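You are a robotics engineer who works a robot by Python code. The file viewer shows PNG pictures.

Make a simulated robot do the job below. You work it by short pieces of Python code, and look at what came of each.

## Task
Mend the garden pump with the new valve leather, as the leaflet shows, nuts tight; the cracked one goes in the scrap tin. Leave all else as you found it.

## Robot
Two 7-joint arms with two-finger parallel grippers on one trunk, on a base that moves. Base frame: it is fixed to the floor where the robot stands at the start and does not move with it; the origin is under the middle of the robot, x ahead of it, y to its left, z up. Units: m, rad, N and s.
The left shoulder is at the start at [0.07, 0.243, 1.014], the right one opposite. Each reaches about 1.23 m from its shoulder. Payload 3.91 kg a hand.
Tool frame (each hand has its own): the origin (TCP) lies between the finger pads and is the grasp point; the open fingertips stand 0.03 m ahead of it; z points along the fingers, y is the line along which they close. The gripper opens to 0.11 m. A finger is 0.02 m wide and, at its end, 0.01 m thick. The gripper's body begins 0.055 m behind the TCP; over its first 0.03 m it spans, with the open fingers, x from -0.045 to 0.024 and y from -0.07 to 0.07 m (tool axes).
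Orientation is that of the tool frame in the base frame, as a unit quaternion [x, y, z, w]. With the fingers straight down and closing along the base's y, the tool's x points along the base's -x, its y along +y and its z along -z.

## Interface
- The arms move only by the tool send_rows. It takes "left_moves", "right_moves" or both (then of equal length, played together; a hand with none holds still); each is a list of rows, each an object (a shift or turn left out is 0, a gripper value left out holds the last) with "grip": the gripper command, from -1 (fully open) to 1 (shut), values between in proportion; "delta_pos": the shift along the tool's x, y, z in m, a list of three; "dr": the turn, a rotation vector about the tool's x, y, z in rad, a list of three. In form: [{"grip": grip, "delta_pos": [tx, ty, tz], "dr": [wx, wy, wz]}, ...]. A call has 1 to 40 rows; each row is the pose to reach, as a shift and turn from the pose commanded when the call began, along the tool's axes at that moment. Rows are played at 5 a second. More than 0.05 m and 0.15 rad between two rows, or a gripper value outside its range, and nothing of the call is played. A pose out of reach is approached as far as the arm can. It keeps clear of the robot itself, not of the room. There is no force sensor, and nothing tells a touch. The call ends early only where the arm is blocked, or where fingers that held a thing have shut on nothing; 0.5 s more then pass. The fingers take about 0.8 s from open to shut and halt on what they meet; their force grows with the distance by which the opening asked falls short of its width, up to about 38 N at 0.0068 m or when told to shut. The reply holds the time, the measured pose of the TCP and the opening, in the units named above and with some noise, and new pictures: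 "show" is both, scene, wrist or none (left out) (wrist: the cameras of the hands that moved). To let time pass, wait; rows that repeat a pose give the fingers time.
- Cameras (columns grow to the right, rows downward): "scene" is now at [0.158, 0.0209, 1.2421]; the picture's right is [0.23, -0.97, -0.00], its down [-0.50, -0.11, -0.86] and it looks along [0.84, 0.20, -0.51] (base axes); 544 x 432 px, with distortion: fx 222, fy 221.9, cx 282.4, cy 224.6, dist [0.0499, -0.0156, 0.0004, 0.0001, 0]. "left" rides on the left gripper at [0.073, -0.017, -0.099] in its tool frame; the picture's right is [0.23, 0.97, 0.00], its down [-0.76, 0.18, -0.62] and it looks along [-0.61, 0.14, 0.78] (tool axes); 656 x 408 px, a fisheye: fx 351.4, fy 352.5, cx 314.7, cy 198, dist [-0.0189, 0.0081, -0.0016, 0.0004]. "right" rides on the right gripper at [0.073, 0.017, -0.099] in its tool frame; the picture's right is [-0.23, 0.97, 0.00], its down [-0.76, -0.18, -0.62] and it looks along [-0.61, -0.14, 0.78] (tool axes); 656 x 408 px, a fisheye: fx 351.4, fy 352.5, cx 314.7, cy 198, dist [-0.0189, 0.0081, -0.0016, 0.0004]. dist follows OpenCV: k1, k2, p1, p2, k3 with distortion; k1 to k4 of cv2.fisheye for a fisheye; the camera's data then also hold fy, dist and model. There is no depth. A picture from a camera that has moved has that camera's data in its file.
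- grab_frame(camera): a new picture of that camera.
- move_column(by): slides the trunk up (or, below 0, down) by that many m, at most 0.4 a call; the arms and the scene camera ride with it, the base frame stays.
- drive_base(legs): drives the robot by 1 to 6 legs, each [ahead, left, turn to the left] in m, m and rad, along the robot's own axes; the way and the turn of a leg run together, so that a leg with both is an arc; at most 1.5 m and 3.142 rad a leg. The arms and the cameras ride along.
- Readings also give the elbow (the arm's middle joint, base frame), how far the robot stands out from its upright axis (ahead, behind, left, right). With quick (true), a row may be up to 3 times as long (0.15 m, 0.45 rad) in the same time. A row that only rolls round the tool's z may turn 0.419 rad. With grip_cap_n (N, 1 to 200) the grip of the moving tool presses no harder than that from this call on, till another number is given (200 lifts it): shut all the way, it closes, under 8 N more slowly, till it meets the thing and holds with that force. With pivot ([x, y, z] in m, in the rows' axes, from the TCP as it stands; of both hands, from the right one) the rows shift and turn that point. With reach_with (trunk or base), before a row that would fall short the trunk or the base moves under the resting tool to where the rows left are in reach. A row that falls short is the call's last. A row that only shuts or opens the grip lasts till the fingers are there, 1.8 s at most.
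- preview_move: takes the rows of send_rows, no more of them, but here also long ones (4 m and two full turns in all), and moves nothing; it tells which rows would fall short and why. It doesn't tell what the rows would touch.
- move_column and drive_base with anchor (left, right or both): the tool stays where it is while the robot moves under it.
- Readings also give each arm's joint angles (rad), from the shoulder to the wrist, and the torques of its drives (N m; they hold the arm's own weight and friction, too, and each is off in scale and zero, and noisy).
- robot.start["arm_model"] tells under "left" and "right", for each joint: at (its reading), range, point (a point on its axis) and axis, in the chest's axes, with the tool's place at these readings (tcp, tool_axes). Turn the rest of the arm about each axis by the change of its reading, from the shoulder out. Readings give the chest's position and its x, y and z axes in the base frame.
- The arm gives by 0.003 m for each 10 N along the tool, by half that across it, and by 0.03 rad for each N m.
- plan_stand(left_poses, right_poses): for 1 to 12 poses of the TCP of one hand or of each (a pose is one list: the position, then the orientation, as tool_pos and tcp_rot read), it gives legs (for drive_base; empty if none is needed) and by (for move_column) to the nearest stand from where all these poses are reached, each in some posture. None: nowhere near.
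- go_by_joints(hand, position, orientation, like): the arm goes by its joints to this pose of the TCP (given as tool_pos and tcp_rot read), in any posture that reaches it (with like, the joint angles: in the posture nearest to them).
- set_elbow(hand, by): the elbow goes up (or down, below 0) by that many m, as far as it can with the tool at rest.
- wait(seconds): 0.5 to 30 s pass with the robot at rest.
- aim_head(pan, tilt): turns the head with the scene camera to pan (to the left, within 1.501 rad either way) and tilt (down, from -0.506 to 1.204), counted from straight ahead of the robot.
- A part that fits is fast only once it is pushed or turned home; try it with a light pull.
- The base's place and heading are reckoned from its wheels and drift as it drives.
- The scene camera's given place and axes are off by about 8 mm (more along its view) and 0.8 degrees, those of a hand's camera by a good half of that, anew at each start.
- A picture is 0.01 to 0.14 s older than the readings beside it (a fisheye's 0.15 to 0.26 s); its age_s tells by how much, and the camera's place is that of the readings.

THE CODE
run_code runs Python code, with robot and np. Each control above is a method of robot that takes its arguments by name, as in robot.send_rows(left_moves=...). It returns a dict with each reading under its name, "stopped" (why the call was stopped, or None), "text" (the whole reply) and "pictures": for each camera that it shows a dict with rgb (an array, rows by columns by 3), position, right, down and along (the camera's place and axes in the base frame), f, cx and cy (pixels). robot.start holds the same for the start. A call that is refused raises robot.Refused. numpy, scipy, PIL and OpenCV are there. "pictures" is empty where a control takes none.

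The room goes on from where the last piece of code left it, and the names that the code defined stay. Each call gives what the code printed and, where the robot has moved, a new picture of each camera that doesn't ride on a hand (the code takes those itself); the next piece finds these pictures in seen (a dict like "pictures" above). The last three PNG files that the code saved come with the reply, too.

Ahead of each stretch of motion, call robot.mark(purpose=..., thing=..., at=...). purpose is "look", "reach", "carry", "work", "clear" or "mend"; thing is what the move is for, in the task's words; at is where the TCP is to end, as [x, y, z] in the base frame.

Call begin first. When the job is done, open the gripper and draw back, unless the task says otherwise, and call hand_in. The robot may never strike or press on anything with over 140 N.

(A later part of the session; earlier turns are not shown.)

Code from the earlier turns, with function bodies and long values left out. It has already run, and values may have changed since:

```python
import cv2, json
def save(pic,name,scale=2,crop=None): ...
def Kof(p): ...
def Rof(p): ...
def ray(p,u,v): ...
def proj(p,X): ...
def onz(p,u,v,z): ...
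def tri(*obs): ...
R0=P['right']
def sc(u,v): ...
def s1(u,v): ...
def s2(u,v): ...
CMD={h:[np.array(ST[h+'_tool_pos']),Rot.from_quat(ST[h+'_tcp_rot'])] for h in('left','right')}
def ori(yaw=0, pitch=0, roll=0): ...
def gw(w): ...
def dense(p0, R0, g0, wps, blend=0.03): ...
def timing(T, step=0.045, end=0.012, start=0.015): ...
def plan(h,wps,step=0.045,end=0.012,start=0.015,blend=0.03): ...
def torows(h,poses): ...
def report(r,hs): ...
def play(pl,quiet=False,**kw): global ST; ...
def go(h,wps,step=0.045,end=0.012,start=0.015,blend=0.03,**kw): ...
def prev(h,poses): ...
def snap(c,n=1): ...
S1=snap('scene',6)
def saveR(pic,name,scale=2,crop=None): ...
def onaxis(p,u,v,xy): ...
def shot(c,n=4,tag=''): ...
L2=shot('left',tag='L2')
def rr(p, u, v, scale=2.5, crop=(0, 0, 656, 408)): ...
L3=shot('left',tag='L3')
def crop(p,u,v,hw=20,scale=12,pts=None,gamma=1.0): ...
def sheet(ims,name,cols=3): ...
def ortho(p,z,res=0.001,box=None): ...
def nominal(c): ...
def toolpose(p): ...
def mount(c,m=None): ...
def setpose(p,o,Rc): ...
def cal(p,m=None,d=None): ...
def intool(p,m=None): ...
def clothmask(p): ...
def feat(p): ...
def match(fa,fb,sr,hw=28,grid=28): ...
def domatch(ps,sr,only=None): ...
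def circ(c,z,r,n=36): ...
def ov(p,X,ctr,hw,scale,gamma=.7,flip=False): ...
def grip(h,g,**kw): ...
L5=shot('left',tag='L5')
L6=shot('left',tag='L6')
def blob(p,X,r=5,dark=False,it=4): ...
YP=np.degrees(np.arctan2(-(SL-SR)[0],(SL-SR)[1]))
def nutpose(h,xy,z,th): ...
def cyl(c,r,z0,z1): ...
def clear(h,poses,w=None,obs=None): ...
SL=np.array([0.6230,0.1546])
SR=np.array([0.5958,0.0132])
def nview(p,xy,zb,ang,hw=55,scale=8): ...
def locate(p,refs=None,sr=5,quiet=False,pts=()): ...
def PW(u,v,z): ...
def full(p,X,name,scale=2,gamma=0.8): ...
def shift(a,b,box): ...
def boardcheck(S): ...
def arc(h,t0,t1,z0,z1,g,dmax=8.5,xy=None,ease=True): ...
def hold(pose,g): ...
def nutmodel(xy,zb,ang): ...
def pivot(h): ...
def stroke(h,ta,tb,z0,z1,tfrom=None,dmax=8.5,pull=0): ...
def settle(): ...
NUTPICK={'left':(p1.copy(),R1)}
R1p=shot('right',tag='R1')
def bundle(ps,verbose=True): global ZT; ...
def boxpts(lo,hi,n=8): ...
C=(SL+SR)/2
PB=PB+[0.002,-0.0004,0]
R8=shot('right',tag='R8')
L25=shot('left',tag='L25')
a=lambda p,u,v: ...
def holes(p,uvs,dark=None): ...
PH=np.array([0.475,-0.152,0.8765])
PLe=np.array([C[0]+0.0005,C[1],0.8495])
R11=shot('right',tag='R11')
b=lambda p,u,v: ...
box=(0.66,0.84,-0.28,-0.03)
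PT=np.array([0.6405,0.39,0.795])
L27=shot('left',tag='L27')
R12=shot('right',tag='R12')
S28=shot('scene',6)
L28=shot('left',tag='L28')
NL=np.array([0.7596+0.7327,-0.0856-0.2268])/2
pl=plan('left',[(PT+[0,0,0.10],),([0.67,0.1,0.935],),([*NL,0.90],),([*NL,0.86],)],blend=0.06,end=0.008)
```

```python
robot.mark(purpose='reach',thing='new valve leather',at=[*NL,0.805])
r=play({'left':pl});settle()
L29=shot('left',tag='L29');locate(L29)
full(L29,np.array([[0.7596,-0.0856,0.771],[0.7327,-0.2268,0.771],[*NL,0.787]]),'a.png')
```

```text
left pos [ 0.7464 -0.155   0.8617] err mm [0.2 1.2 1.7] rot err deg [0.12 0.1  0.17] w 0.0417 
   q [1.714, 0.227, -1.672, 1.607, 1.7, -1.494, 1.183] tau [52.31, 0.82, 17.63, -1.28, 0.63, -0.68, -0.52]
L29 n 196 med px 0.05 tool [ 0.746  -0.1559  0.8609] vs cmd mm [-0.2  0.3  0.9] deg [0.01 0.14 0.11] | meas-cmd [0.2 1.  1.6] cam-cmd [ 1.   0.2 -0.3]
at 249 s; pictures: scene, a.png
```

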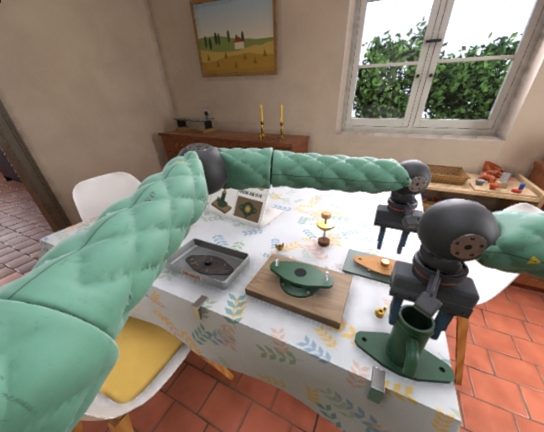

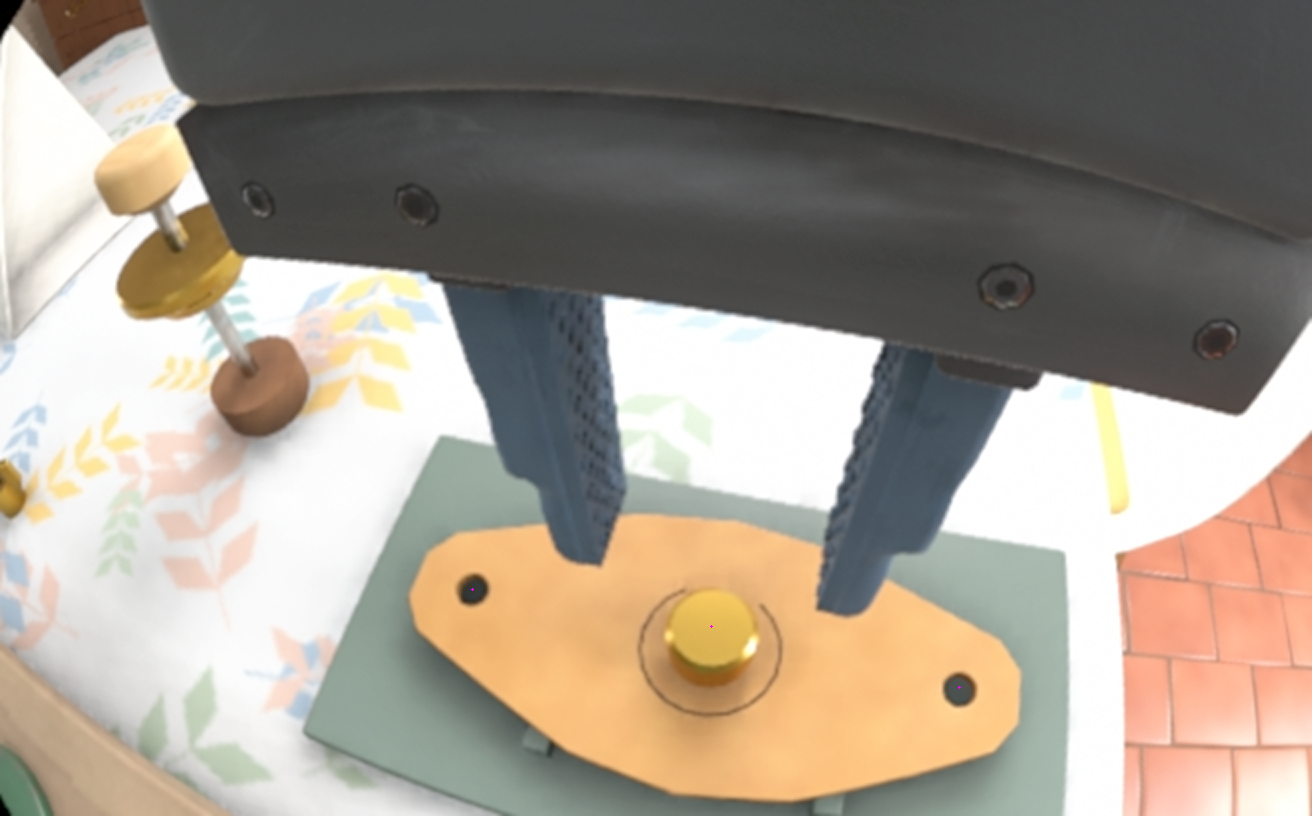

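```python
r=go('left',[([NL[0]+0.0002,NL[1]-0.0002,0.804],)],end=0.006)
r=grip('left',1,grip_cap_n=200)
robot.mark(purpose='carry',thing='new valve leather',at=PLe.tolist())
if abs(r['left_width']-0.023)<0.003:
    r=go('left',[([*NL,0.90],),(PLe+[0.01,-0.02,0.065],),(PLe+[0,0,0.035],)],start=0.008,end=0.005,blend=0.04);settle()
L30=shot('left',tag='L30');locate(L30);R13=shot('right',tag='R13');locate(R13);S30=shot('scene',6)
X=np.array([[*SL,0.841],[*SR,0.841]])
full(L30,X,'a.png');sheet([crop(R13,600,200,60,7)[::-1,::-1],crop(S30,300,265,42,10)],'b.png',2)
```

```text
left pos [ 0.7468 -0.1557  0.8046] err mm [0.4 0.7 0.6] rot err deg [0.12 0.1  0.17] w 0.0417 
   q [1.669, 0.222, -1.724, 1.607, 1.656, -1.431, 1.187] tau [52.24, -0.25, 17.76, -1.54, 0.55, -0.83, -0.6]
left pos [ 0.7467 -0.1559  0.805 ] err mm [0.3 0.5 1. ] rot err deg [ 0.09 -0.24  0.17] w 0.0225 
   q [1.672, 0.22, -1.724, 1.609, 1.651, -1.433, 1.192] tau [49.78, -0.54, 16.77, -1.34, 0.7, -0.79, -0.57]
left pos [0.6102 0.0852 0.8853] err mm [0.5 1.4 0.8] rot err deg [ 0.11 -0.01  0.17] w 0.0225 
   q [1.773, 0.726, -1.665, 2.161, 1.71, -1.52, 1.237] tau [40.53, -4.07, 16.36, -2.74, 0.48, -0.65, -0.46]
L30 n 140 med px 0.04 tool [0.6104 0.0845 0.8842] vs cmd mm [ 0.7  0.6 -0.3] deg [0.08 0.05 0.19] | meas-cmd [0.6 1.2 0.8] cam-cmd [ 1.6  0.2 -1.3]
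R13 n 23 med px 0.07 tool [ 0.4745 -0.1518  0.8766] vs cmd mm [-0.5  0.2  0.1] deg [-0.05 -0.09  0.11] | meas-cmd [-0.1 -0.3  0.4] cam-cmd [-0.9  0.4 -0.3]
at 256 s; pictures: scene, a.png, b.png
```

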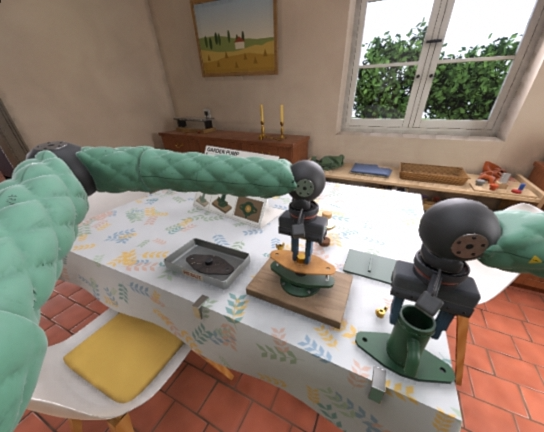

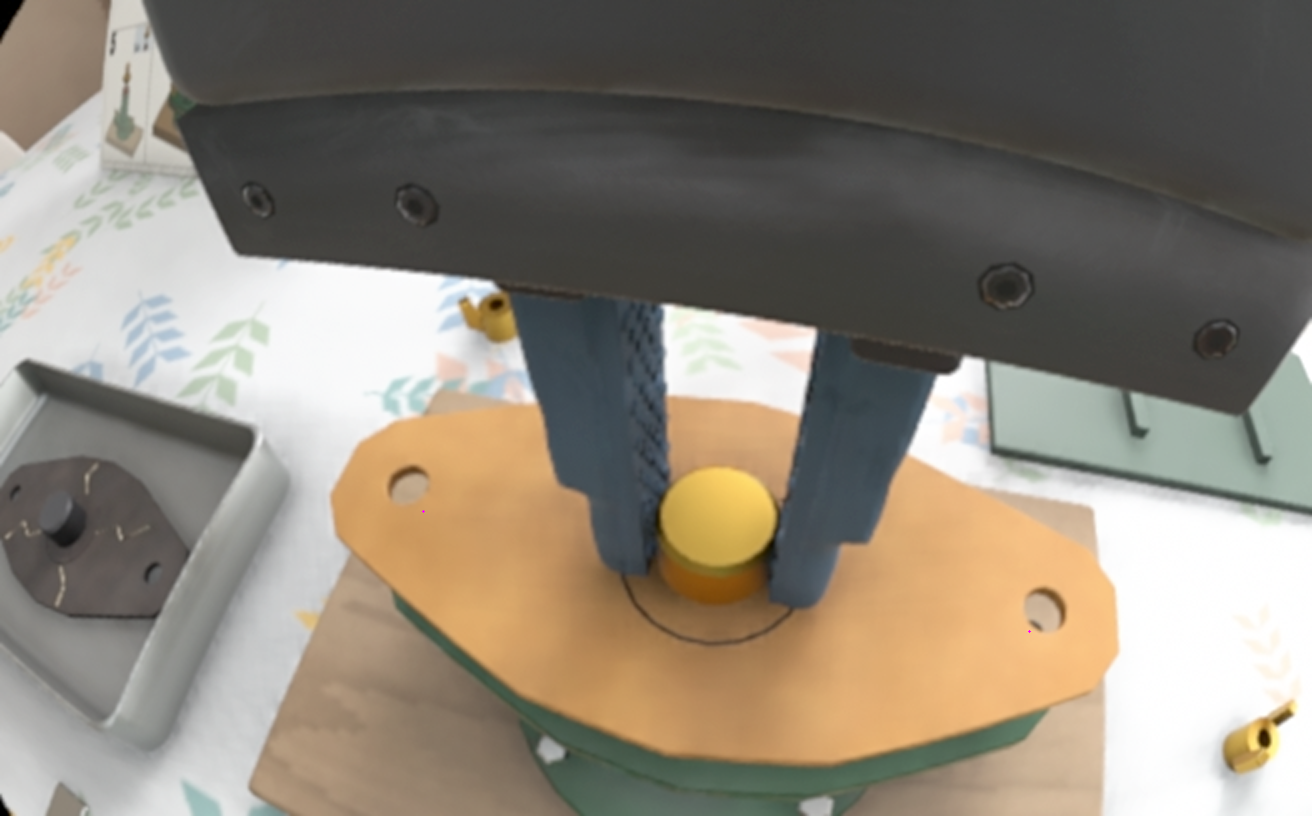

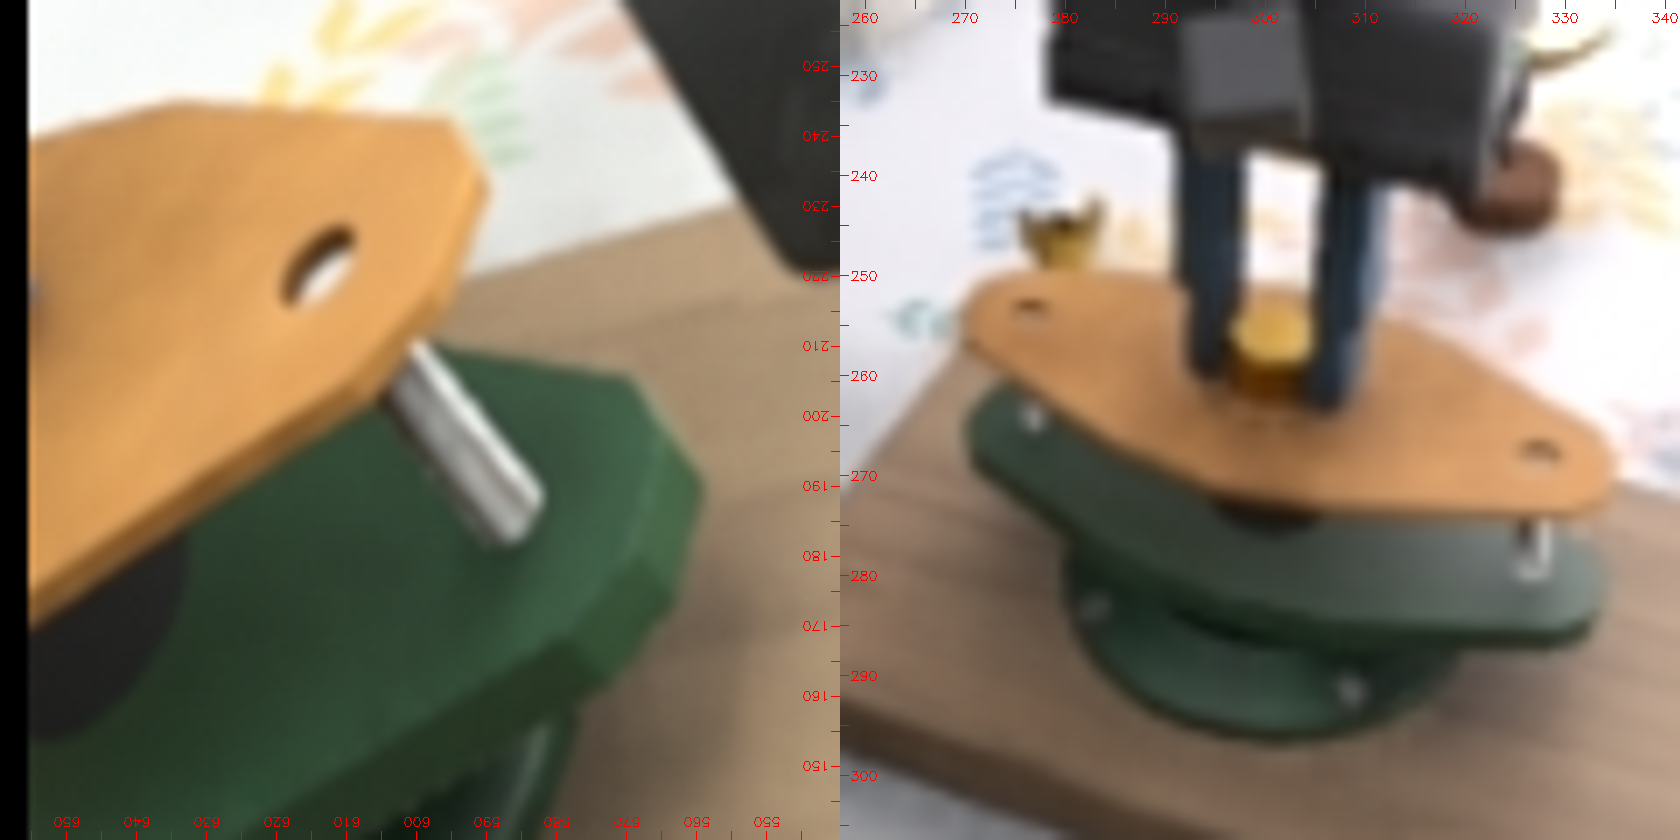

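```python
print(holes(L30,[rr(L30,*q,2)[1:] for q in [(409,485),(1045,610)]]))
PN=PLe+[-0.0009,-0.0005,0];R_=CMD['left'][1]
r=play({'left':[(PN+[0,0,z],R_,1) for z in(0.032,0.029,0.026,0.024,0.0235)]})
L31=shot('left',tag='L31');locate(L31);full(L31,X,'a.png')
```

```text
[[-0.0002  0.072   0.0332]
 [ 0.0003 -0.072   0.0332]]
left pos [0.6087 0.0821 0.874 ] err mm [-0.  -1.2  1. ] rot err deg [ 0.11 -0.01  0.06] w 0.0225 
   q [1.761, 0.723, -1.672, 2.164, 1.693, -1.511, 1.244] tau [41.06, -3.01, 14.54, -1.54, 0.43, -0.88, -0.37]
L31 n 88 med px 0.03 tool [0.609  0.0839 0.8745] vs cmd mm [0.2 0.6 1.5] deg [0.13 0.09 0.2 ] | meas-cmd [-0.  -1.2  1. ] cam-cmd [0.5 0.6 0.7]
at 257 s; pictures: scene, a.png
```

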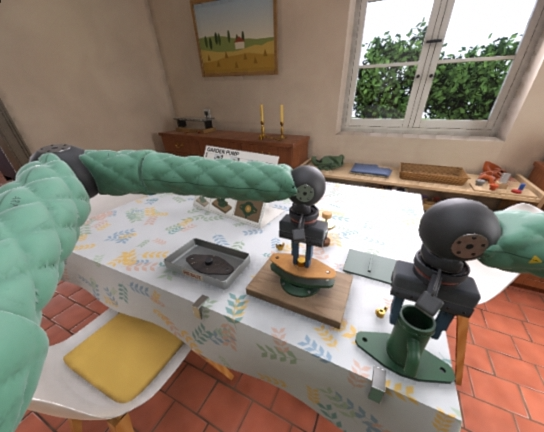

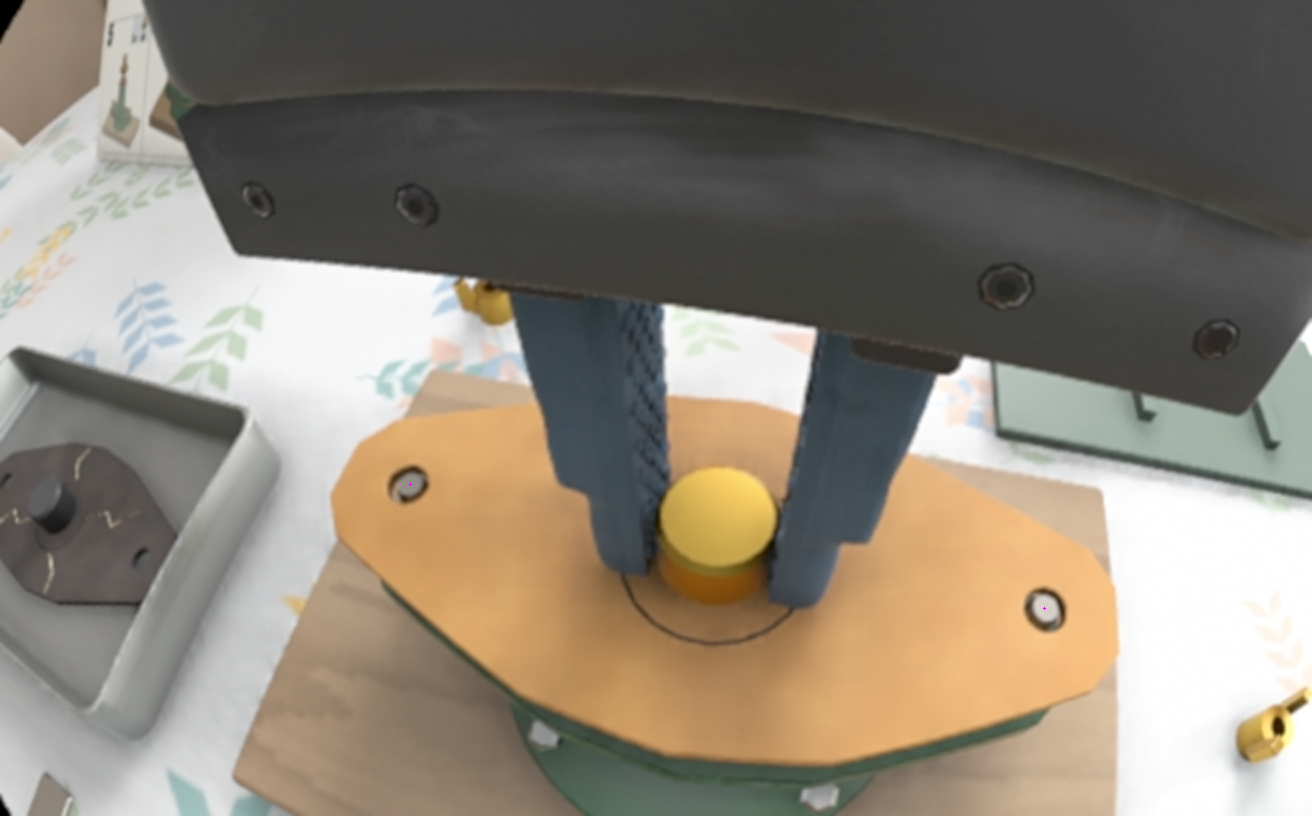

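```python
r=go('left',[(PN+[0,0,-0.004],)],start=0.006,step=0.008,end=0.002)
L32=shot('left',tag='L32');locate(L32);full(L32,X,'a.png');R14=shot('right',tag='R14')
sheet([crop(R11,600,180,60,7,gamma=.7)[::-1,::-1],crop(R14,600,180,60,7,gamma=.7)[::-1,::-1]],'b.png',2);saveR(R14,'c.png')
```

```text
left pos [0.6094 0.0836 0.8504] err mm [0.7 0.3 4.9] rot err deg [ 0.11 -0.01  0.17] w 0.0225 
   q [1.728, 0.723, -1.688, 2.168, 1.653, -1.494, 1.25] tau [34.12, -3.07, 11.05, 0.41, 0.59, -1.08, -0.4]
L32 n 59 med px 0.05 tool [0.6085 0.0828 0.8502] vs cmd mm [-0.2 -0.6  4.7] deg [0.09 0.06 0.2 ] | meas-cmd [0.7 0.3 4.9] cam-cmd [ 0.3 -0.5  3.9]
at 258 s; pictures: scene, a.png, b.png, c.png
```

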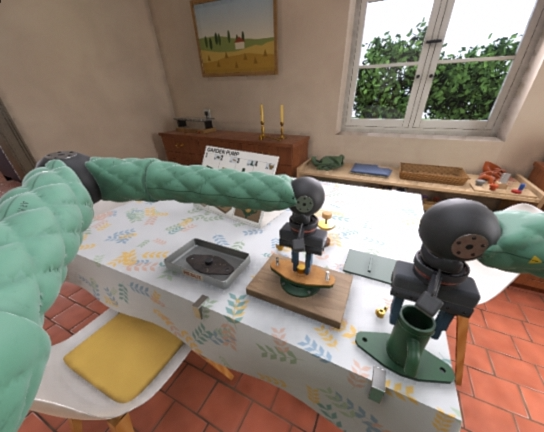

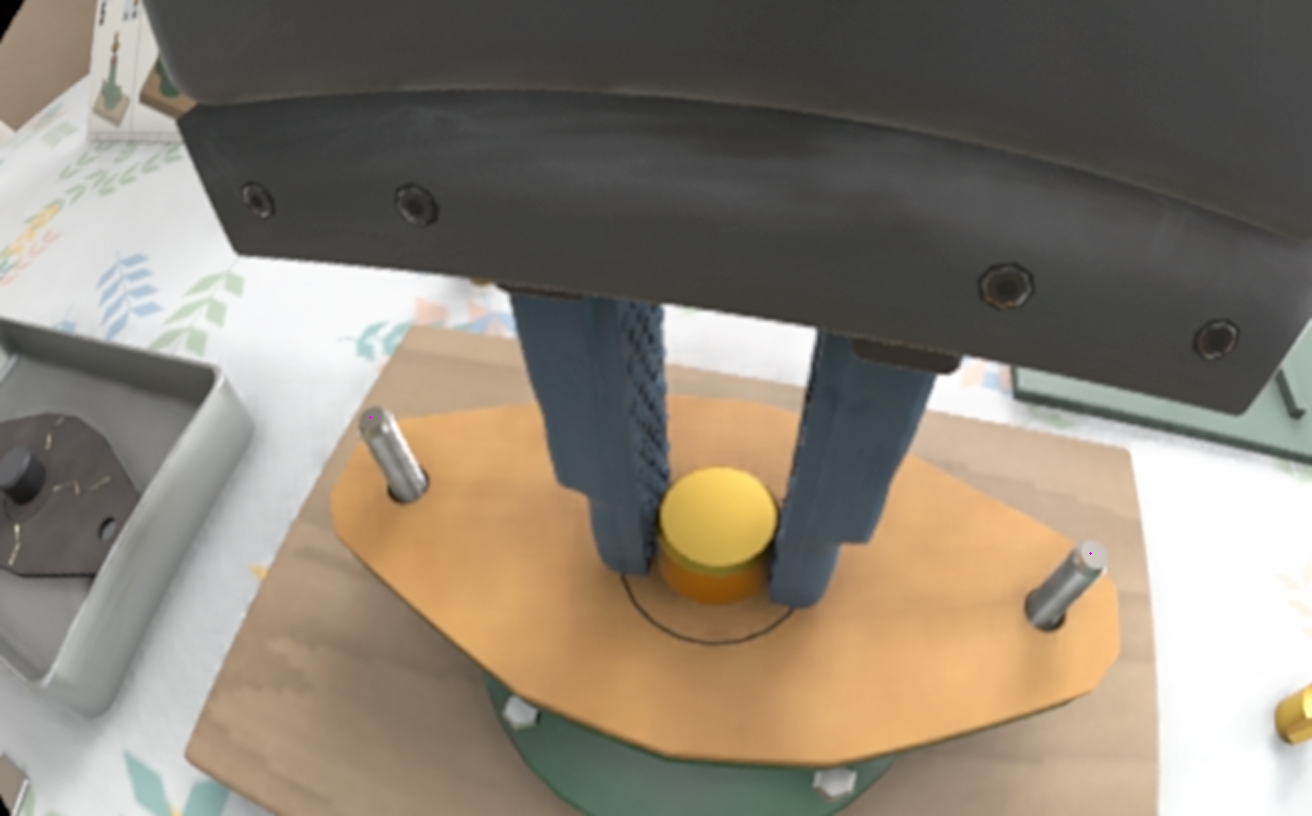

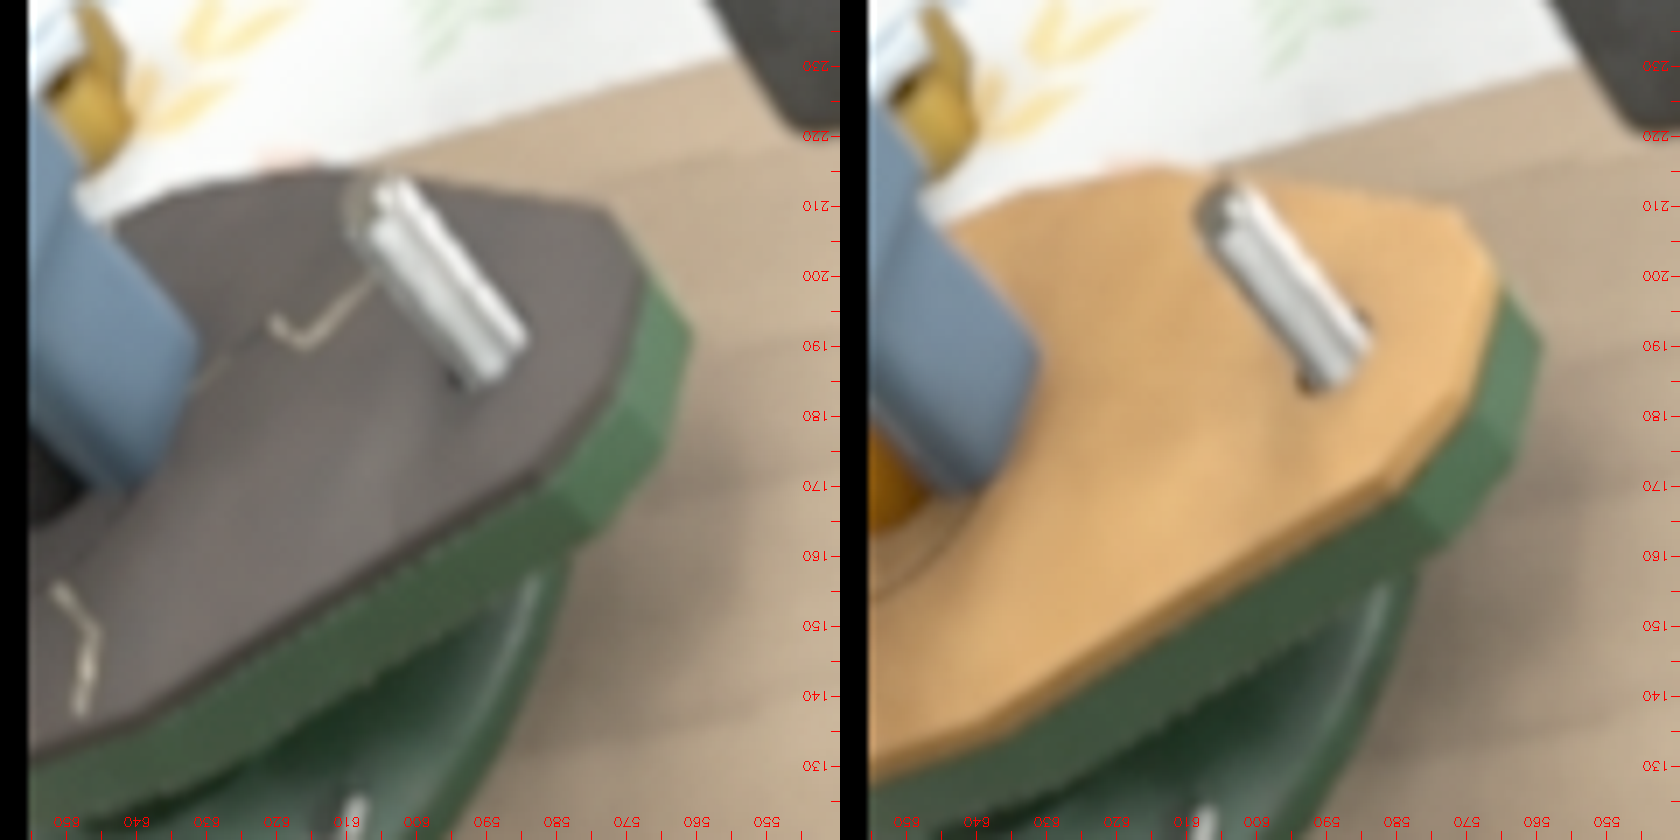

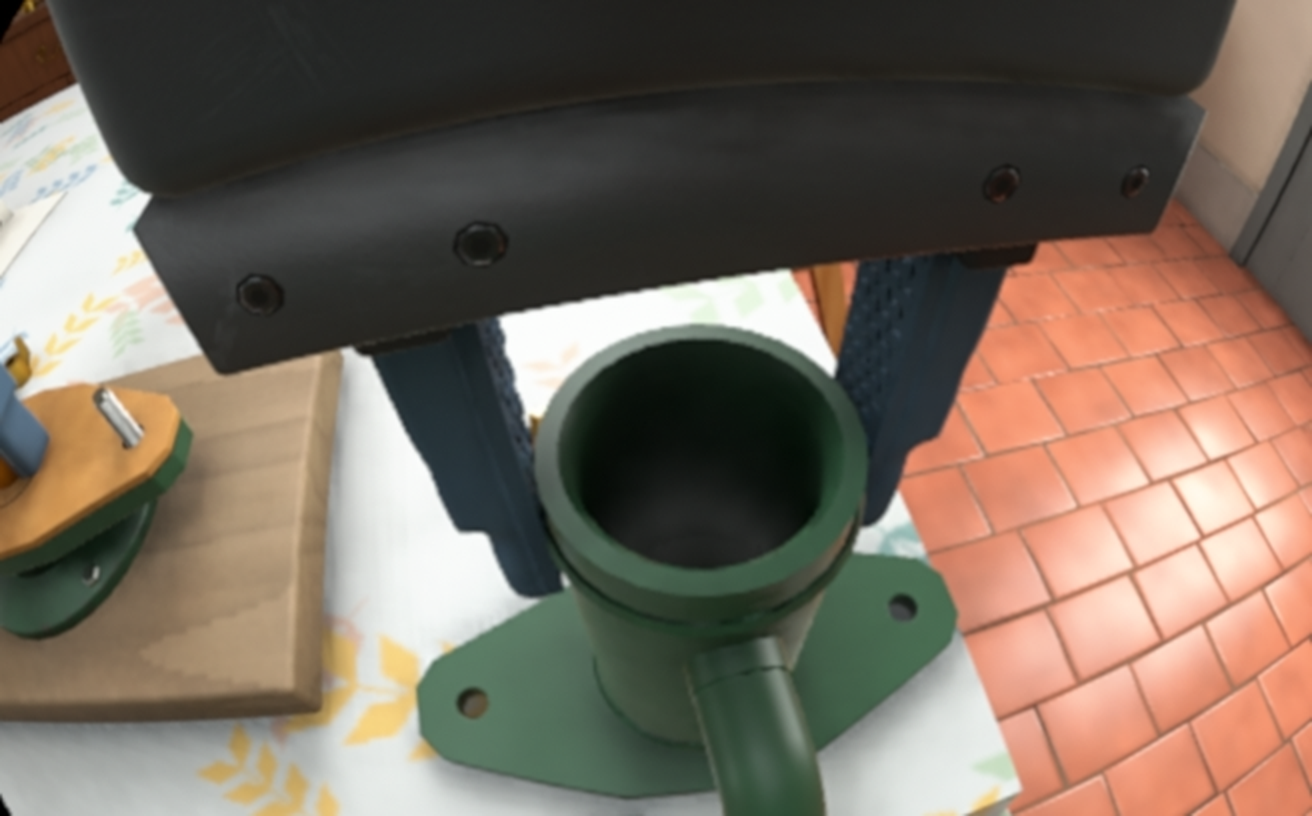

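```python
print(holes(R14,[rr(R14,*q,2)[1:] for q in [(472,702),(903,607)]]))
PW_L=np.array([0.725,0.265,0.865])
robot.mark(purpose='clear',thing='new valve leather',at=PW_L.tolist())
r=play({'left':[(PN+[0,0,-0.0005],R_,1),(PN+[0,0,-0.0005],R_,gw(0.04))]})
r=go('left',[(PN+[0,0,0.065],),([0.68,0.2,0.915],ori(-38,14)),(PW_L,NUTPICK['left'][1],gw(0.036))],blend=0.04)
robot.mark(purpose='carry',thing='pump barrel',at=(PB+[0,0,0.01]).tolist())
PBh=np.array([PB[0]-0.0015,PB[1],0.981])
r=go('right',[(PH+[0,0,0.105],),([0.585,0.04,1.01],),(PBh,)],step=0.04,start=0.012,end=0.008,blend=0.05);settle()
R15=shot('right',2,tag='R15');L33=shot('left',2,tag='L33');S33=shot('scene',2);locate(R15);locate(L33)
full(R15,X,'a.png');full(L33,X,'b.png');save(S33,'c.png',8,(240,180,360,330))
```

```text
[[ 0.0007  0.0715  0.1163]
 [ 0.0008 -0.0725  0.1163]]
left pos [0.6085 0.0851 0.8503] err mm [-0.2  1.8  1.3] rot err deg [ 0.11 -0.01  0.17] w 0.0399 
   q [1.742, 0.723, -1.702, 2.168, 1.658, -1.484, 1.248] tau [39.38, -2.83, 14.48, -1.84, 0.72, -0.81, -0.14]
left pos [0.7248 0.2647 0.8675] err mm [-0.2 -0.3  2.5] rot err deg [-0.02 -0.26  0.29] w 0.0367 
   q [1.632, 1.103, -1.588, 2.042, 1.616, -1.166, -0.035] tau [34.5, -3.0, 16.35, -1.08, 0.4, -0.28, -0.44]
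right pos [0.6087 0.0843 0.9807] err mm [-1.8  1.5 -0.3] rot err deg [-0.14 -0.22  0.06] w 0.0579 
   q [1.707, 0.386, -1.401, 1.97, -1.381, 1.724, -1.344] tau [54.49, 2.5, 22.96, -5.3, 0.13, 0.16, 0.0]
R15 n 50 med px 0.04 tool [0.6082 0.0842 0.9802] vs cmd mm [-2.3  1.3 -0.8] deg [-0.22 -0.18  0.07] | meas-cmd [-1.7  1.6 -0.3] cam-cmd [-2.5  1.8 -0.3]
L33 n 174 med px 0.05 tool [0.7246 0.2654 0.8651] vs cmd mm [-0.4  0.4  0.1] deg [-0.02 -0.24  0.32] | meas-cmd [-0.7  0.   0.6] cam-cmd [-0.8 -0.4 -1.2]
at 267 s; pictures: scene, a.png, b.png, c.png
```

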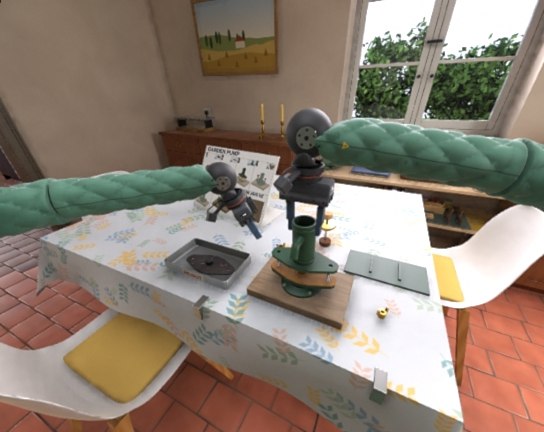

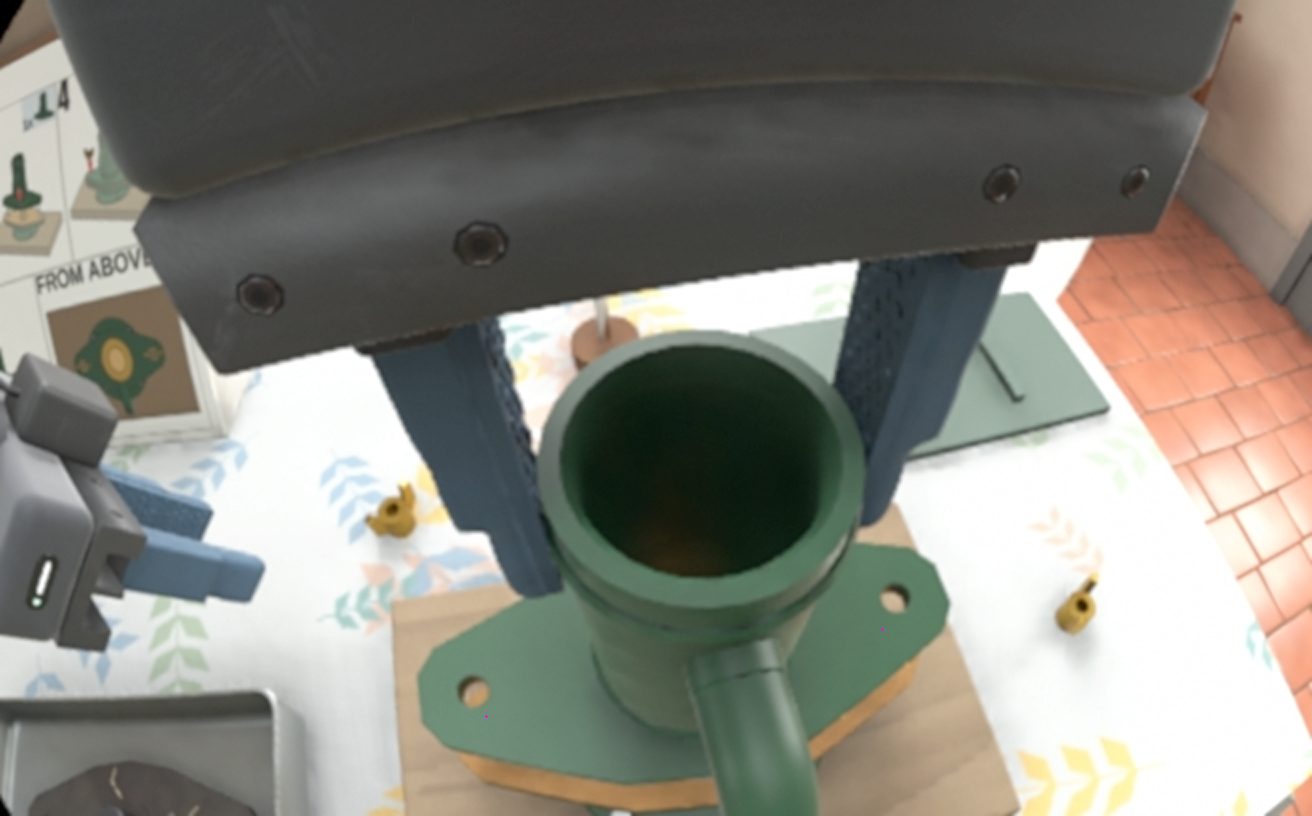

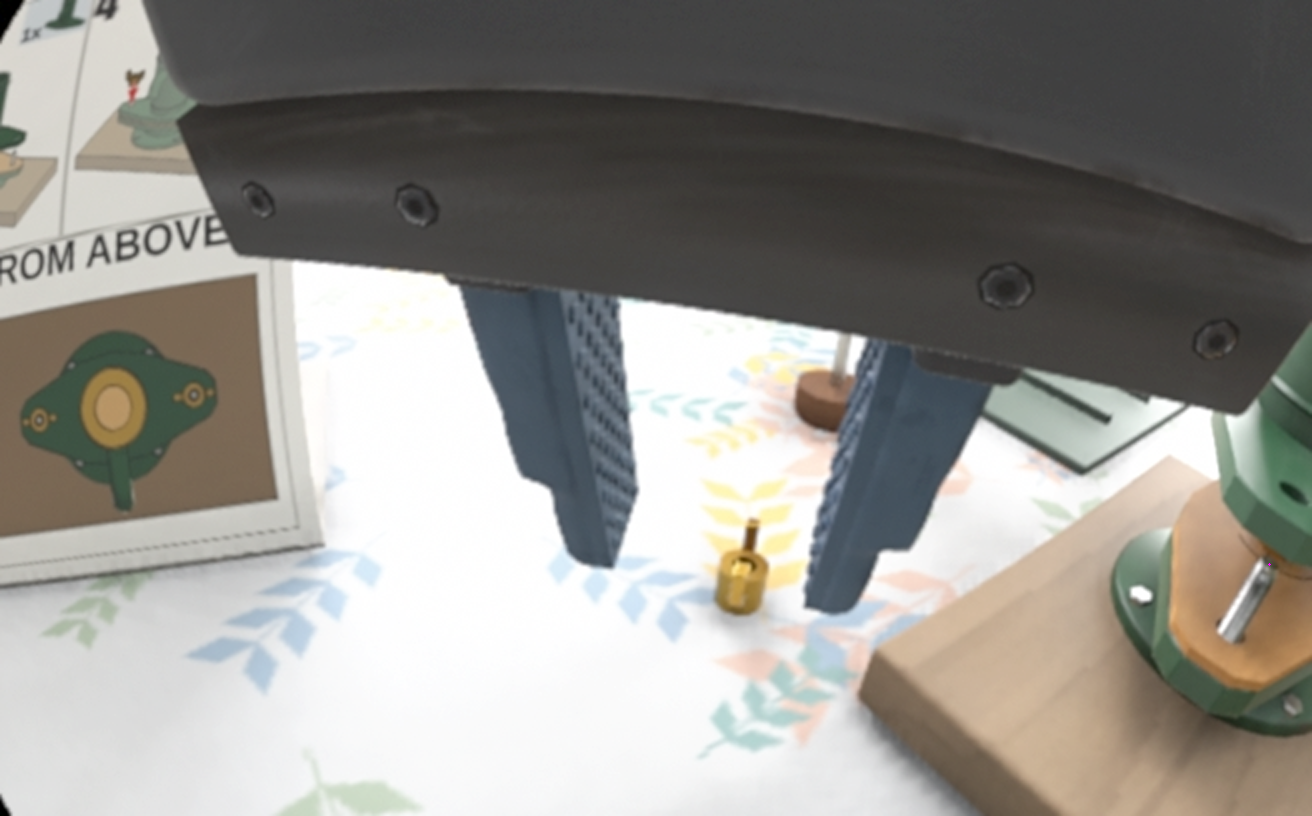

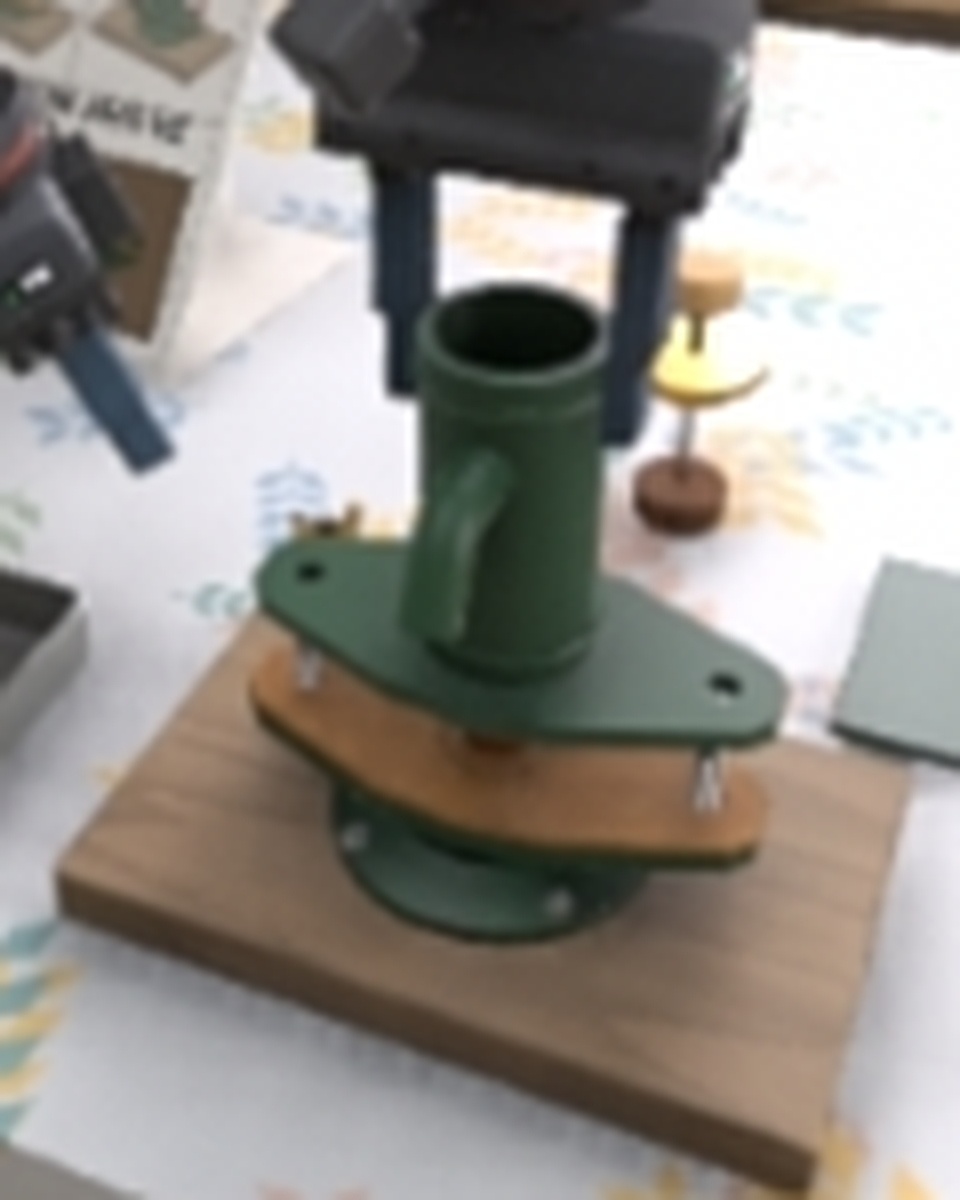

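```python
def holefit(p,uv,r0=8):
    # ellipse through the edge where the flange's green ends
    g=p['rgb'].astype(np.float32);pts=[]
    for a_ in np.linspace(0,2*np.pi,48,endpoint=False):
        rs=np.arange(r0*1.55,r0*0.4,-0.1);xs=(uv[0]+rs*np.cos(a_)).astype(np.float32);ys=(uv[1]+rs*np.sin(a_)).astype(np.float32)
        v=cv2.remap(g,xs[None],ys[None],cv2.INTER_LINEAR)[0];d=np.linalg.norm(v-v[:8].mean(0),axis=1);k=np.argmax(d>24)
        if d[k]>24: pts.append((xs[k],ys[k]))
    e=cv2.fitEllipse(np.array(pts,np.float32));return e[0]
uv=[holefit(R15,rr(R15,*q,2)[1:]) for q in[(473,692),(894,598)]];print(uv)
H=holes(R15,uv);t,Rt=cal(R15)['tool'];HW=t+Rt.apply(H);print(H,HW,SL,SR)
print('tri left hole',tri((cal(R15),*uv[0]),a(L33,1293,492)))
print('studs by R8',onz(*a(R8,451,682),0.841),onz(*a(R8,921,580),0.841))
sheet([ov(L33,np.vstack([HW,X]),[*SL,0.85],40,10,flip=True),ov(R8,X,[*SL,0.84],20,20,flip=True),ov(R15,HW,HW[0],20,20,flip=True),ov(R8,X,[*SR,0.84],20,20,flip=True)],'a.png',2)
```

```text
[(418.98687744140625, 61.8429069519043), (207.74595642089844, 108.37307739257812)]
[[-0.004   0.0716  0.1195]
 [-0.0041 -0.0724  0.1195]] [[0.6258 0.1533 0.8605]
 [0.5991 0.0118 0.861 ]] [0.6227 0.1545] [0.5956 0.0132]
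tri left hole (array([0.6258, 0.1531, 0.8614]), [0.0003, 0.0003])
studs by R8 [0.6223 0.1539 0.841 ] [0.5955 0.0139 0.841 ]
at 267 s; pictures: a.png
```

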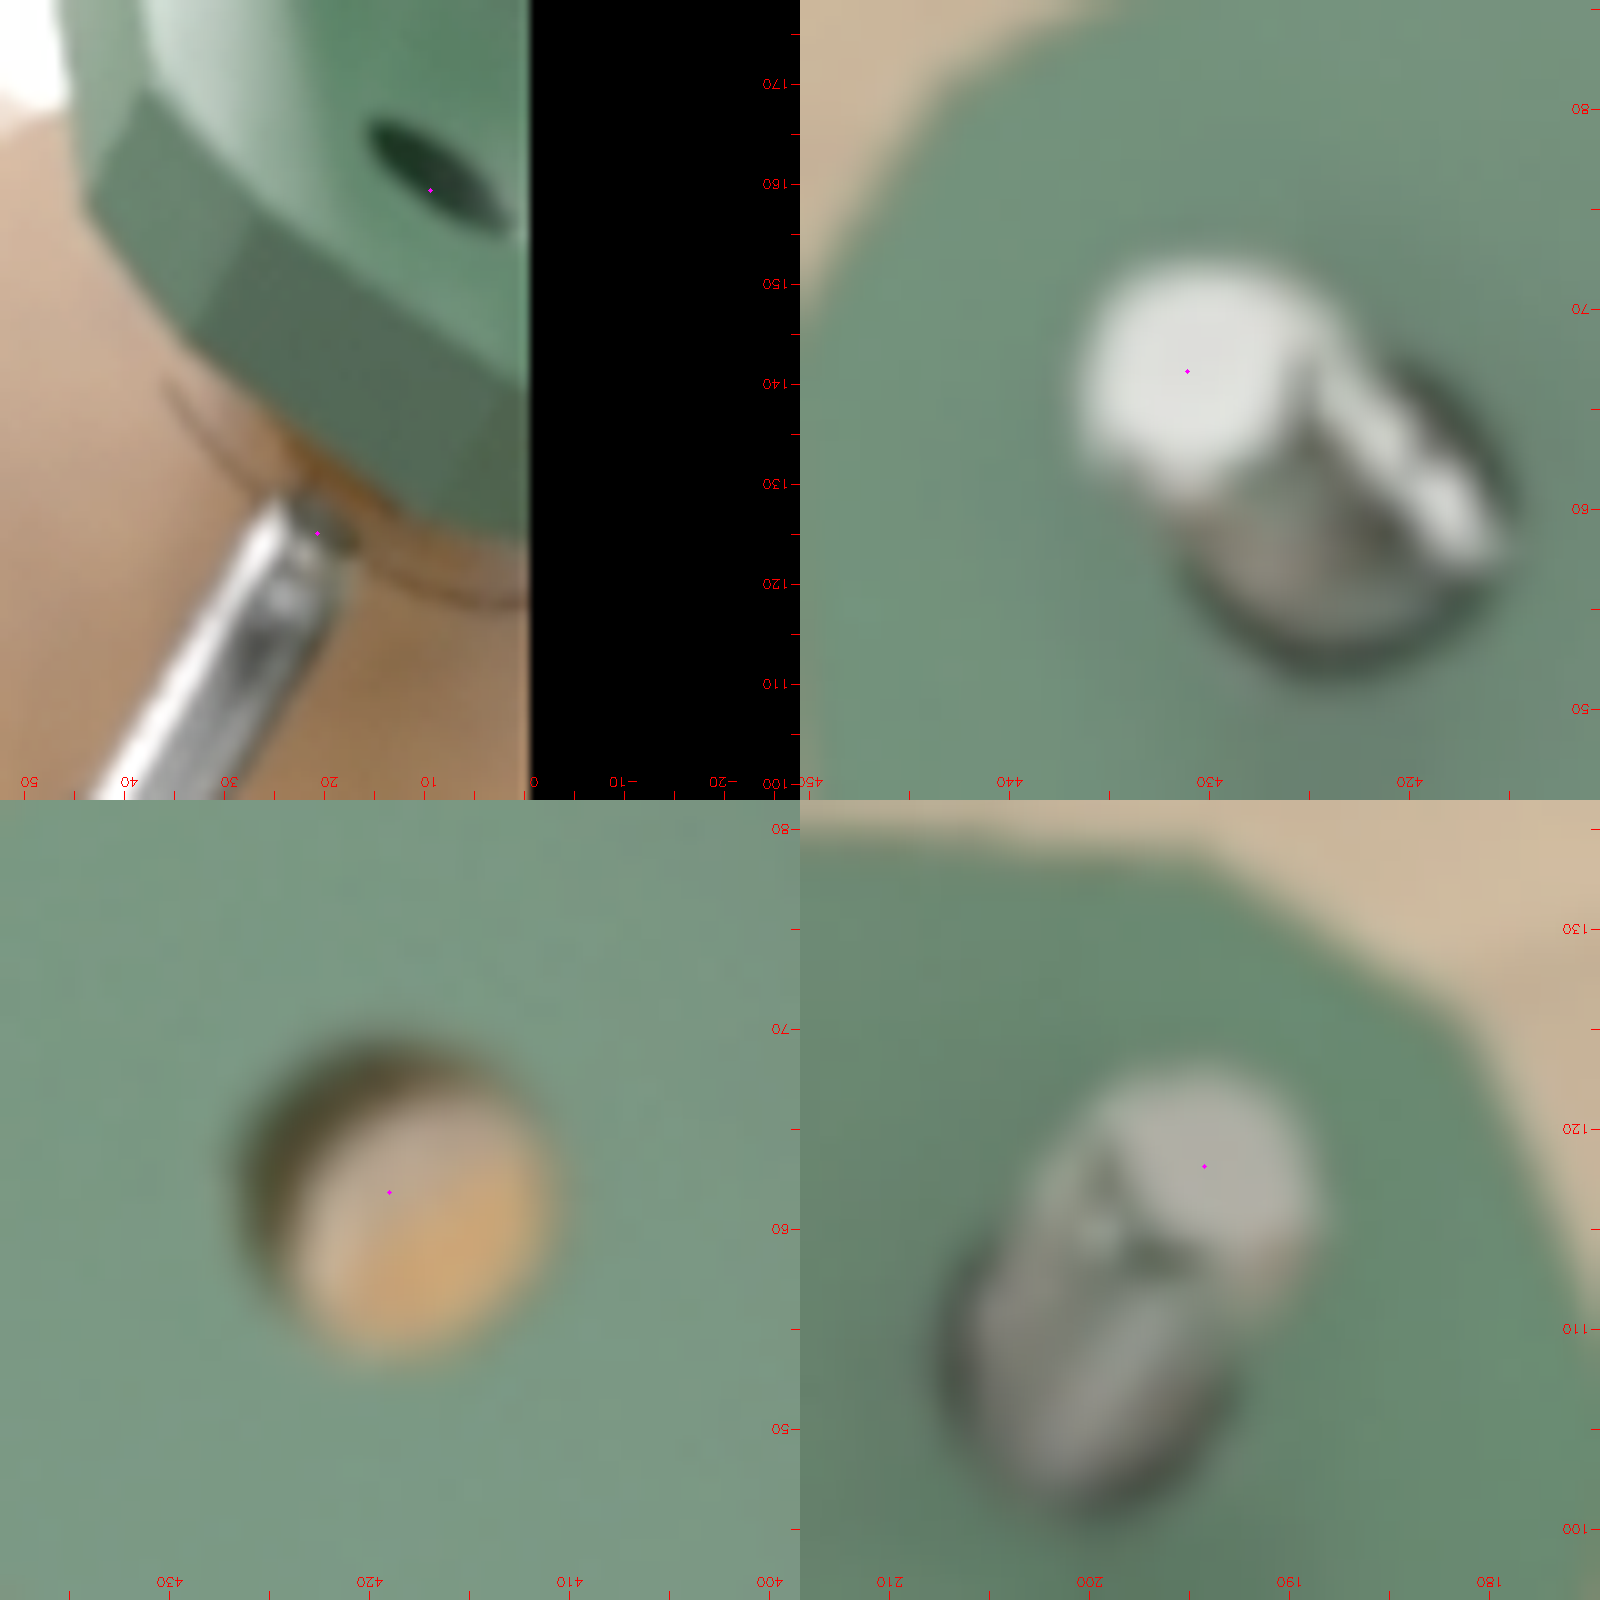

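```python
hb=H.mean(0)+[-0.0007,0,0.0105];cur=t+Rt.apply(hb)
Rn=ori(YP,-2.5);pn=CMD['right'][0]+(np.r_[C,0.8445]-cur)+CMD['right'][1].apply(hb)-Rn.apply(hb);print(cur,pn)
pl=plan('right',[(pn,Rn)],end=0.005);r=play({'right':pl+[(pn-[0,0,0.0003],Rn,1)]})
R16=shot('right',2,tag='R16');L34=shot('left',2,tag='L34');t,Rt=locate(R16);locate(L34)
uv=[holefit(R16,q) for q in uv];H=holes(R16,uv);HW=t+Rt.apply(H);print(H,HW,(HW[:,:2]-[SL,SR])*1e3)
sheet([ov(L34,np.vstack([HW,X,[[*SL,z] for z in(.845,.85,.855)]]),[*SL,0.85],40,10,flip=True),ov(R16,HW,HW[1],20,20,flip=True)],'a.png',2)
```

```text
[0.6132 0.0824 0.8502] [0.612  0.0833 0.9754]
right pos [0.6105 0.0847 0.9746] err mm [-1.5  1.4 -0.5] rot err deg [-0.47 -0.04  0.06] w 0.0579 
   q [1.688, 0.386, -1.4, 1.955, -1.356, 1.723, -1.356] tau [54.76, 2.97, 22.8, -4.53, 0.27, 0.06, 0.04]
R16 n 34 med px 0.12 tool [0.6114 0.0845 0.9748] vs cmd mm [-0.6  1.2 -0.2] deg [-0.47 -0.12  0.1 ] | meas-cmd [-1.5  1.4 -0.5] cam-cmd [-2.4  0.1 -2.5]
L34 n 172 med px 0.05 tool [0.7249 0.2654 0.8648] vs cmd mm [-0.1  0.4 -0.2] deg [-0.02 -0.21  0.32] | meas-cmd [-0.7 -0.1  0.6] cam-cmd [-0.8 -0.5 -1.2]
[[-0.0043  0.0716  0.1197]
 [-0.0046 -0.0724  0.1197]] [[0.6241 0.154  0.8545]
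 [0.5975 0.0125 0.8556]] [[ 1.3868 -0.5285]
 [ 1.8853 -0.7458]]
at 267 s; pictures: scene, a.png
```

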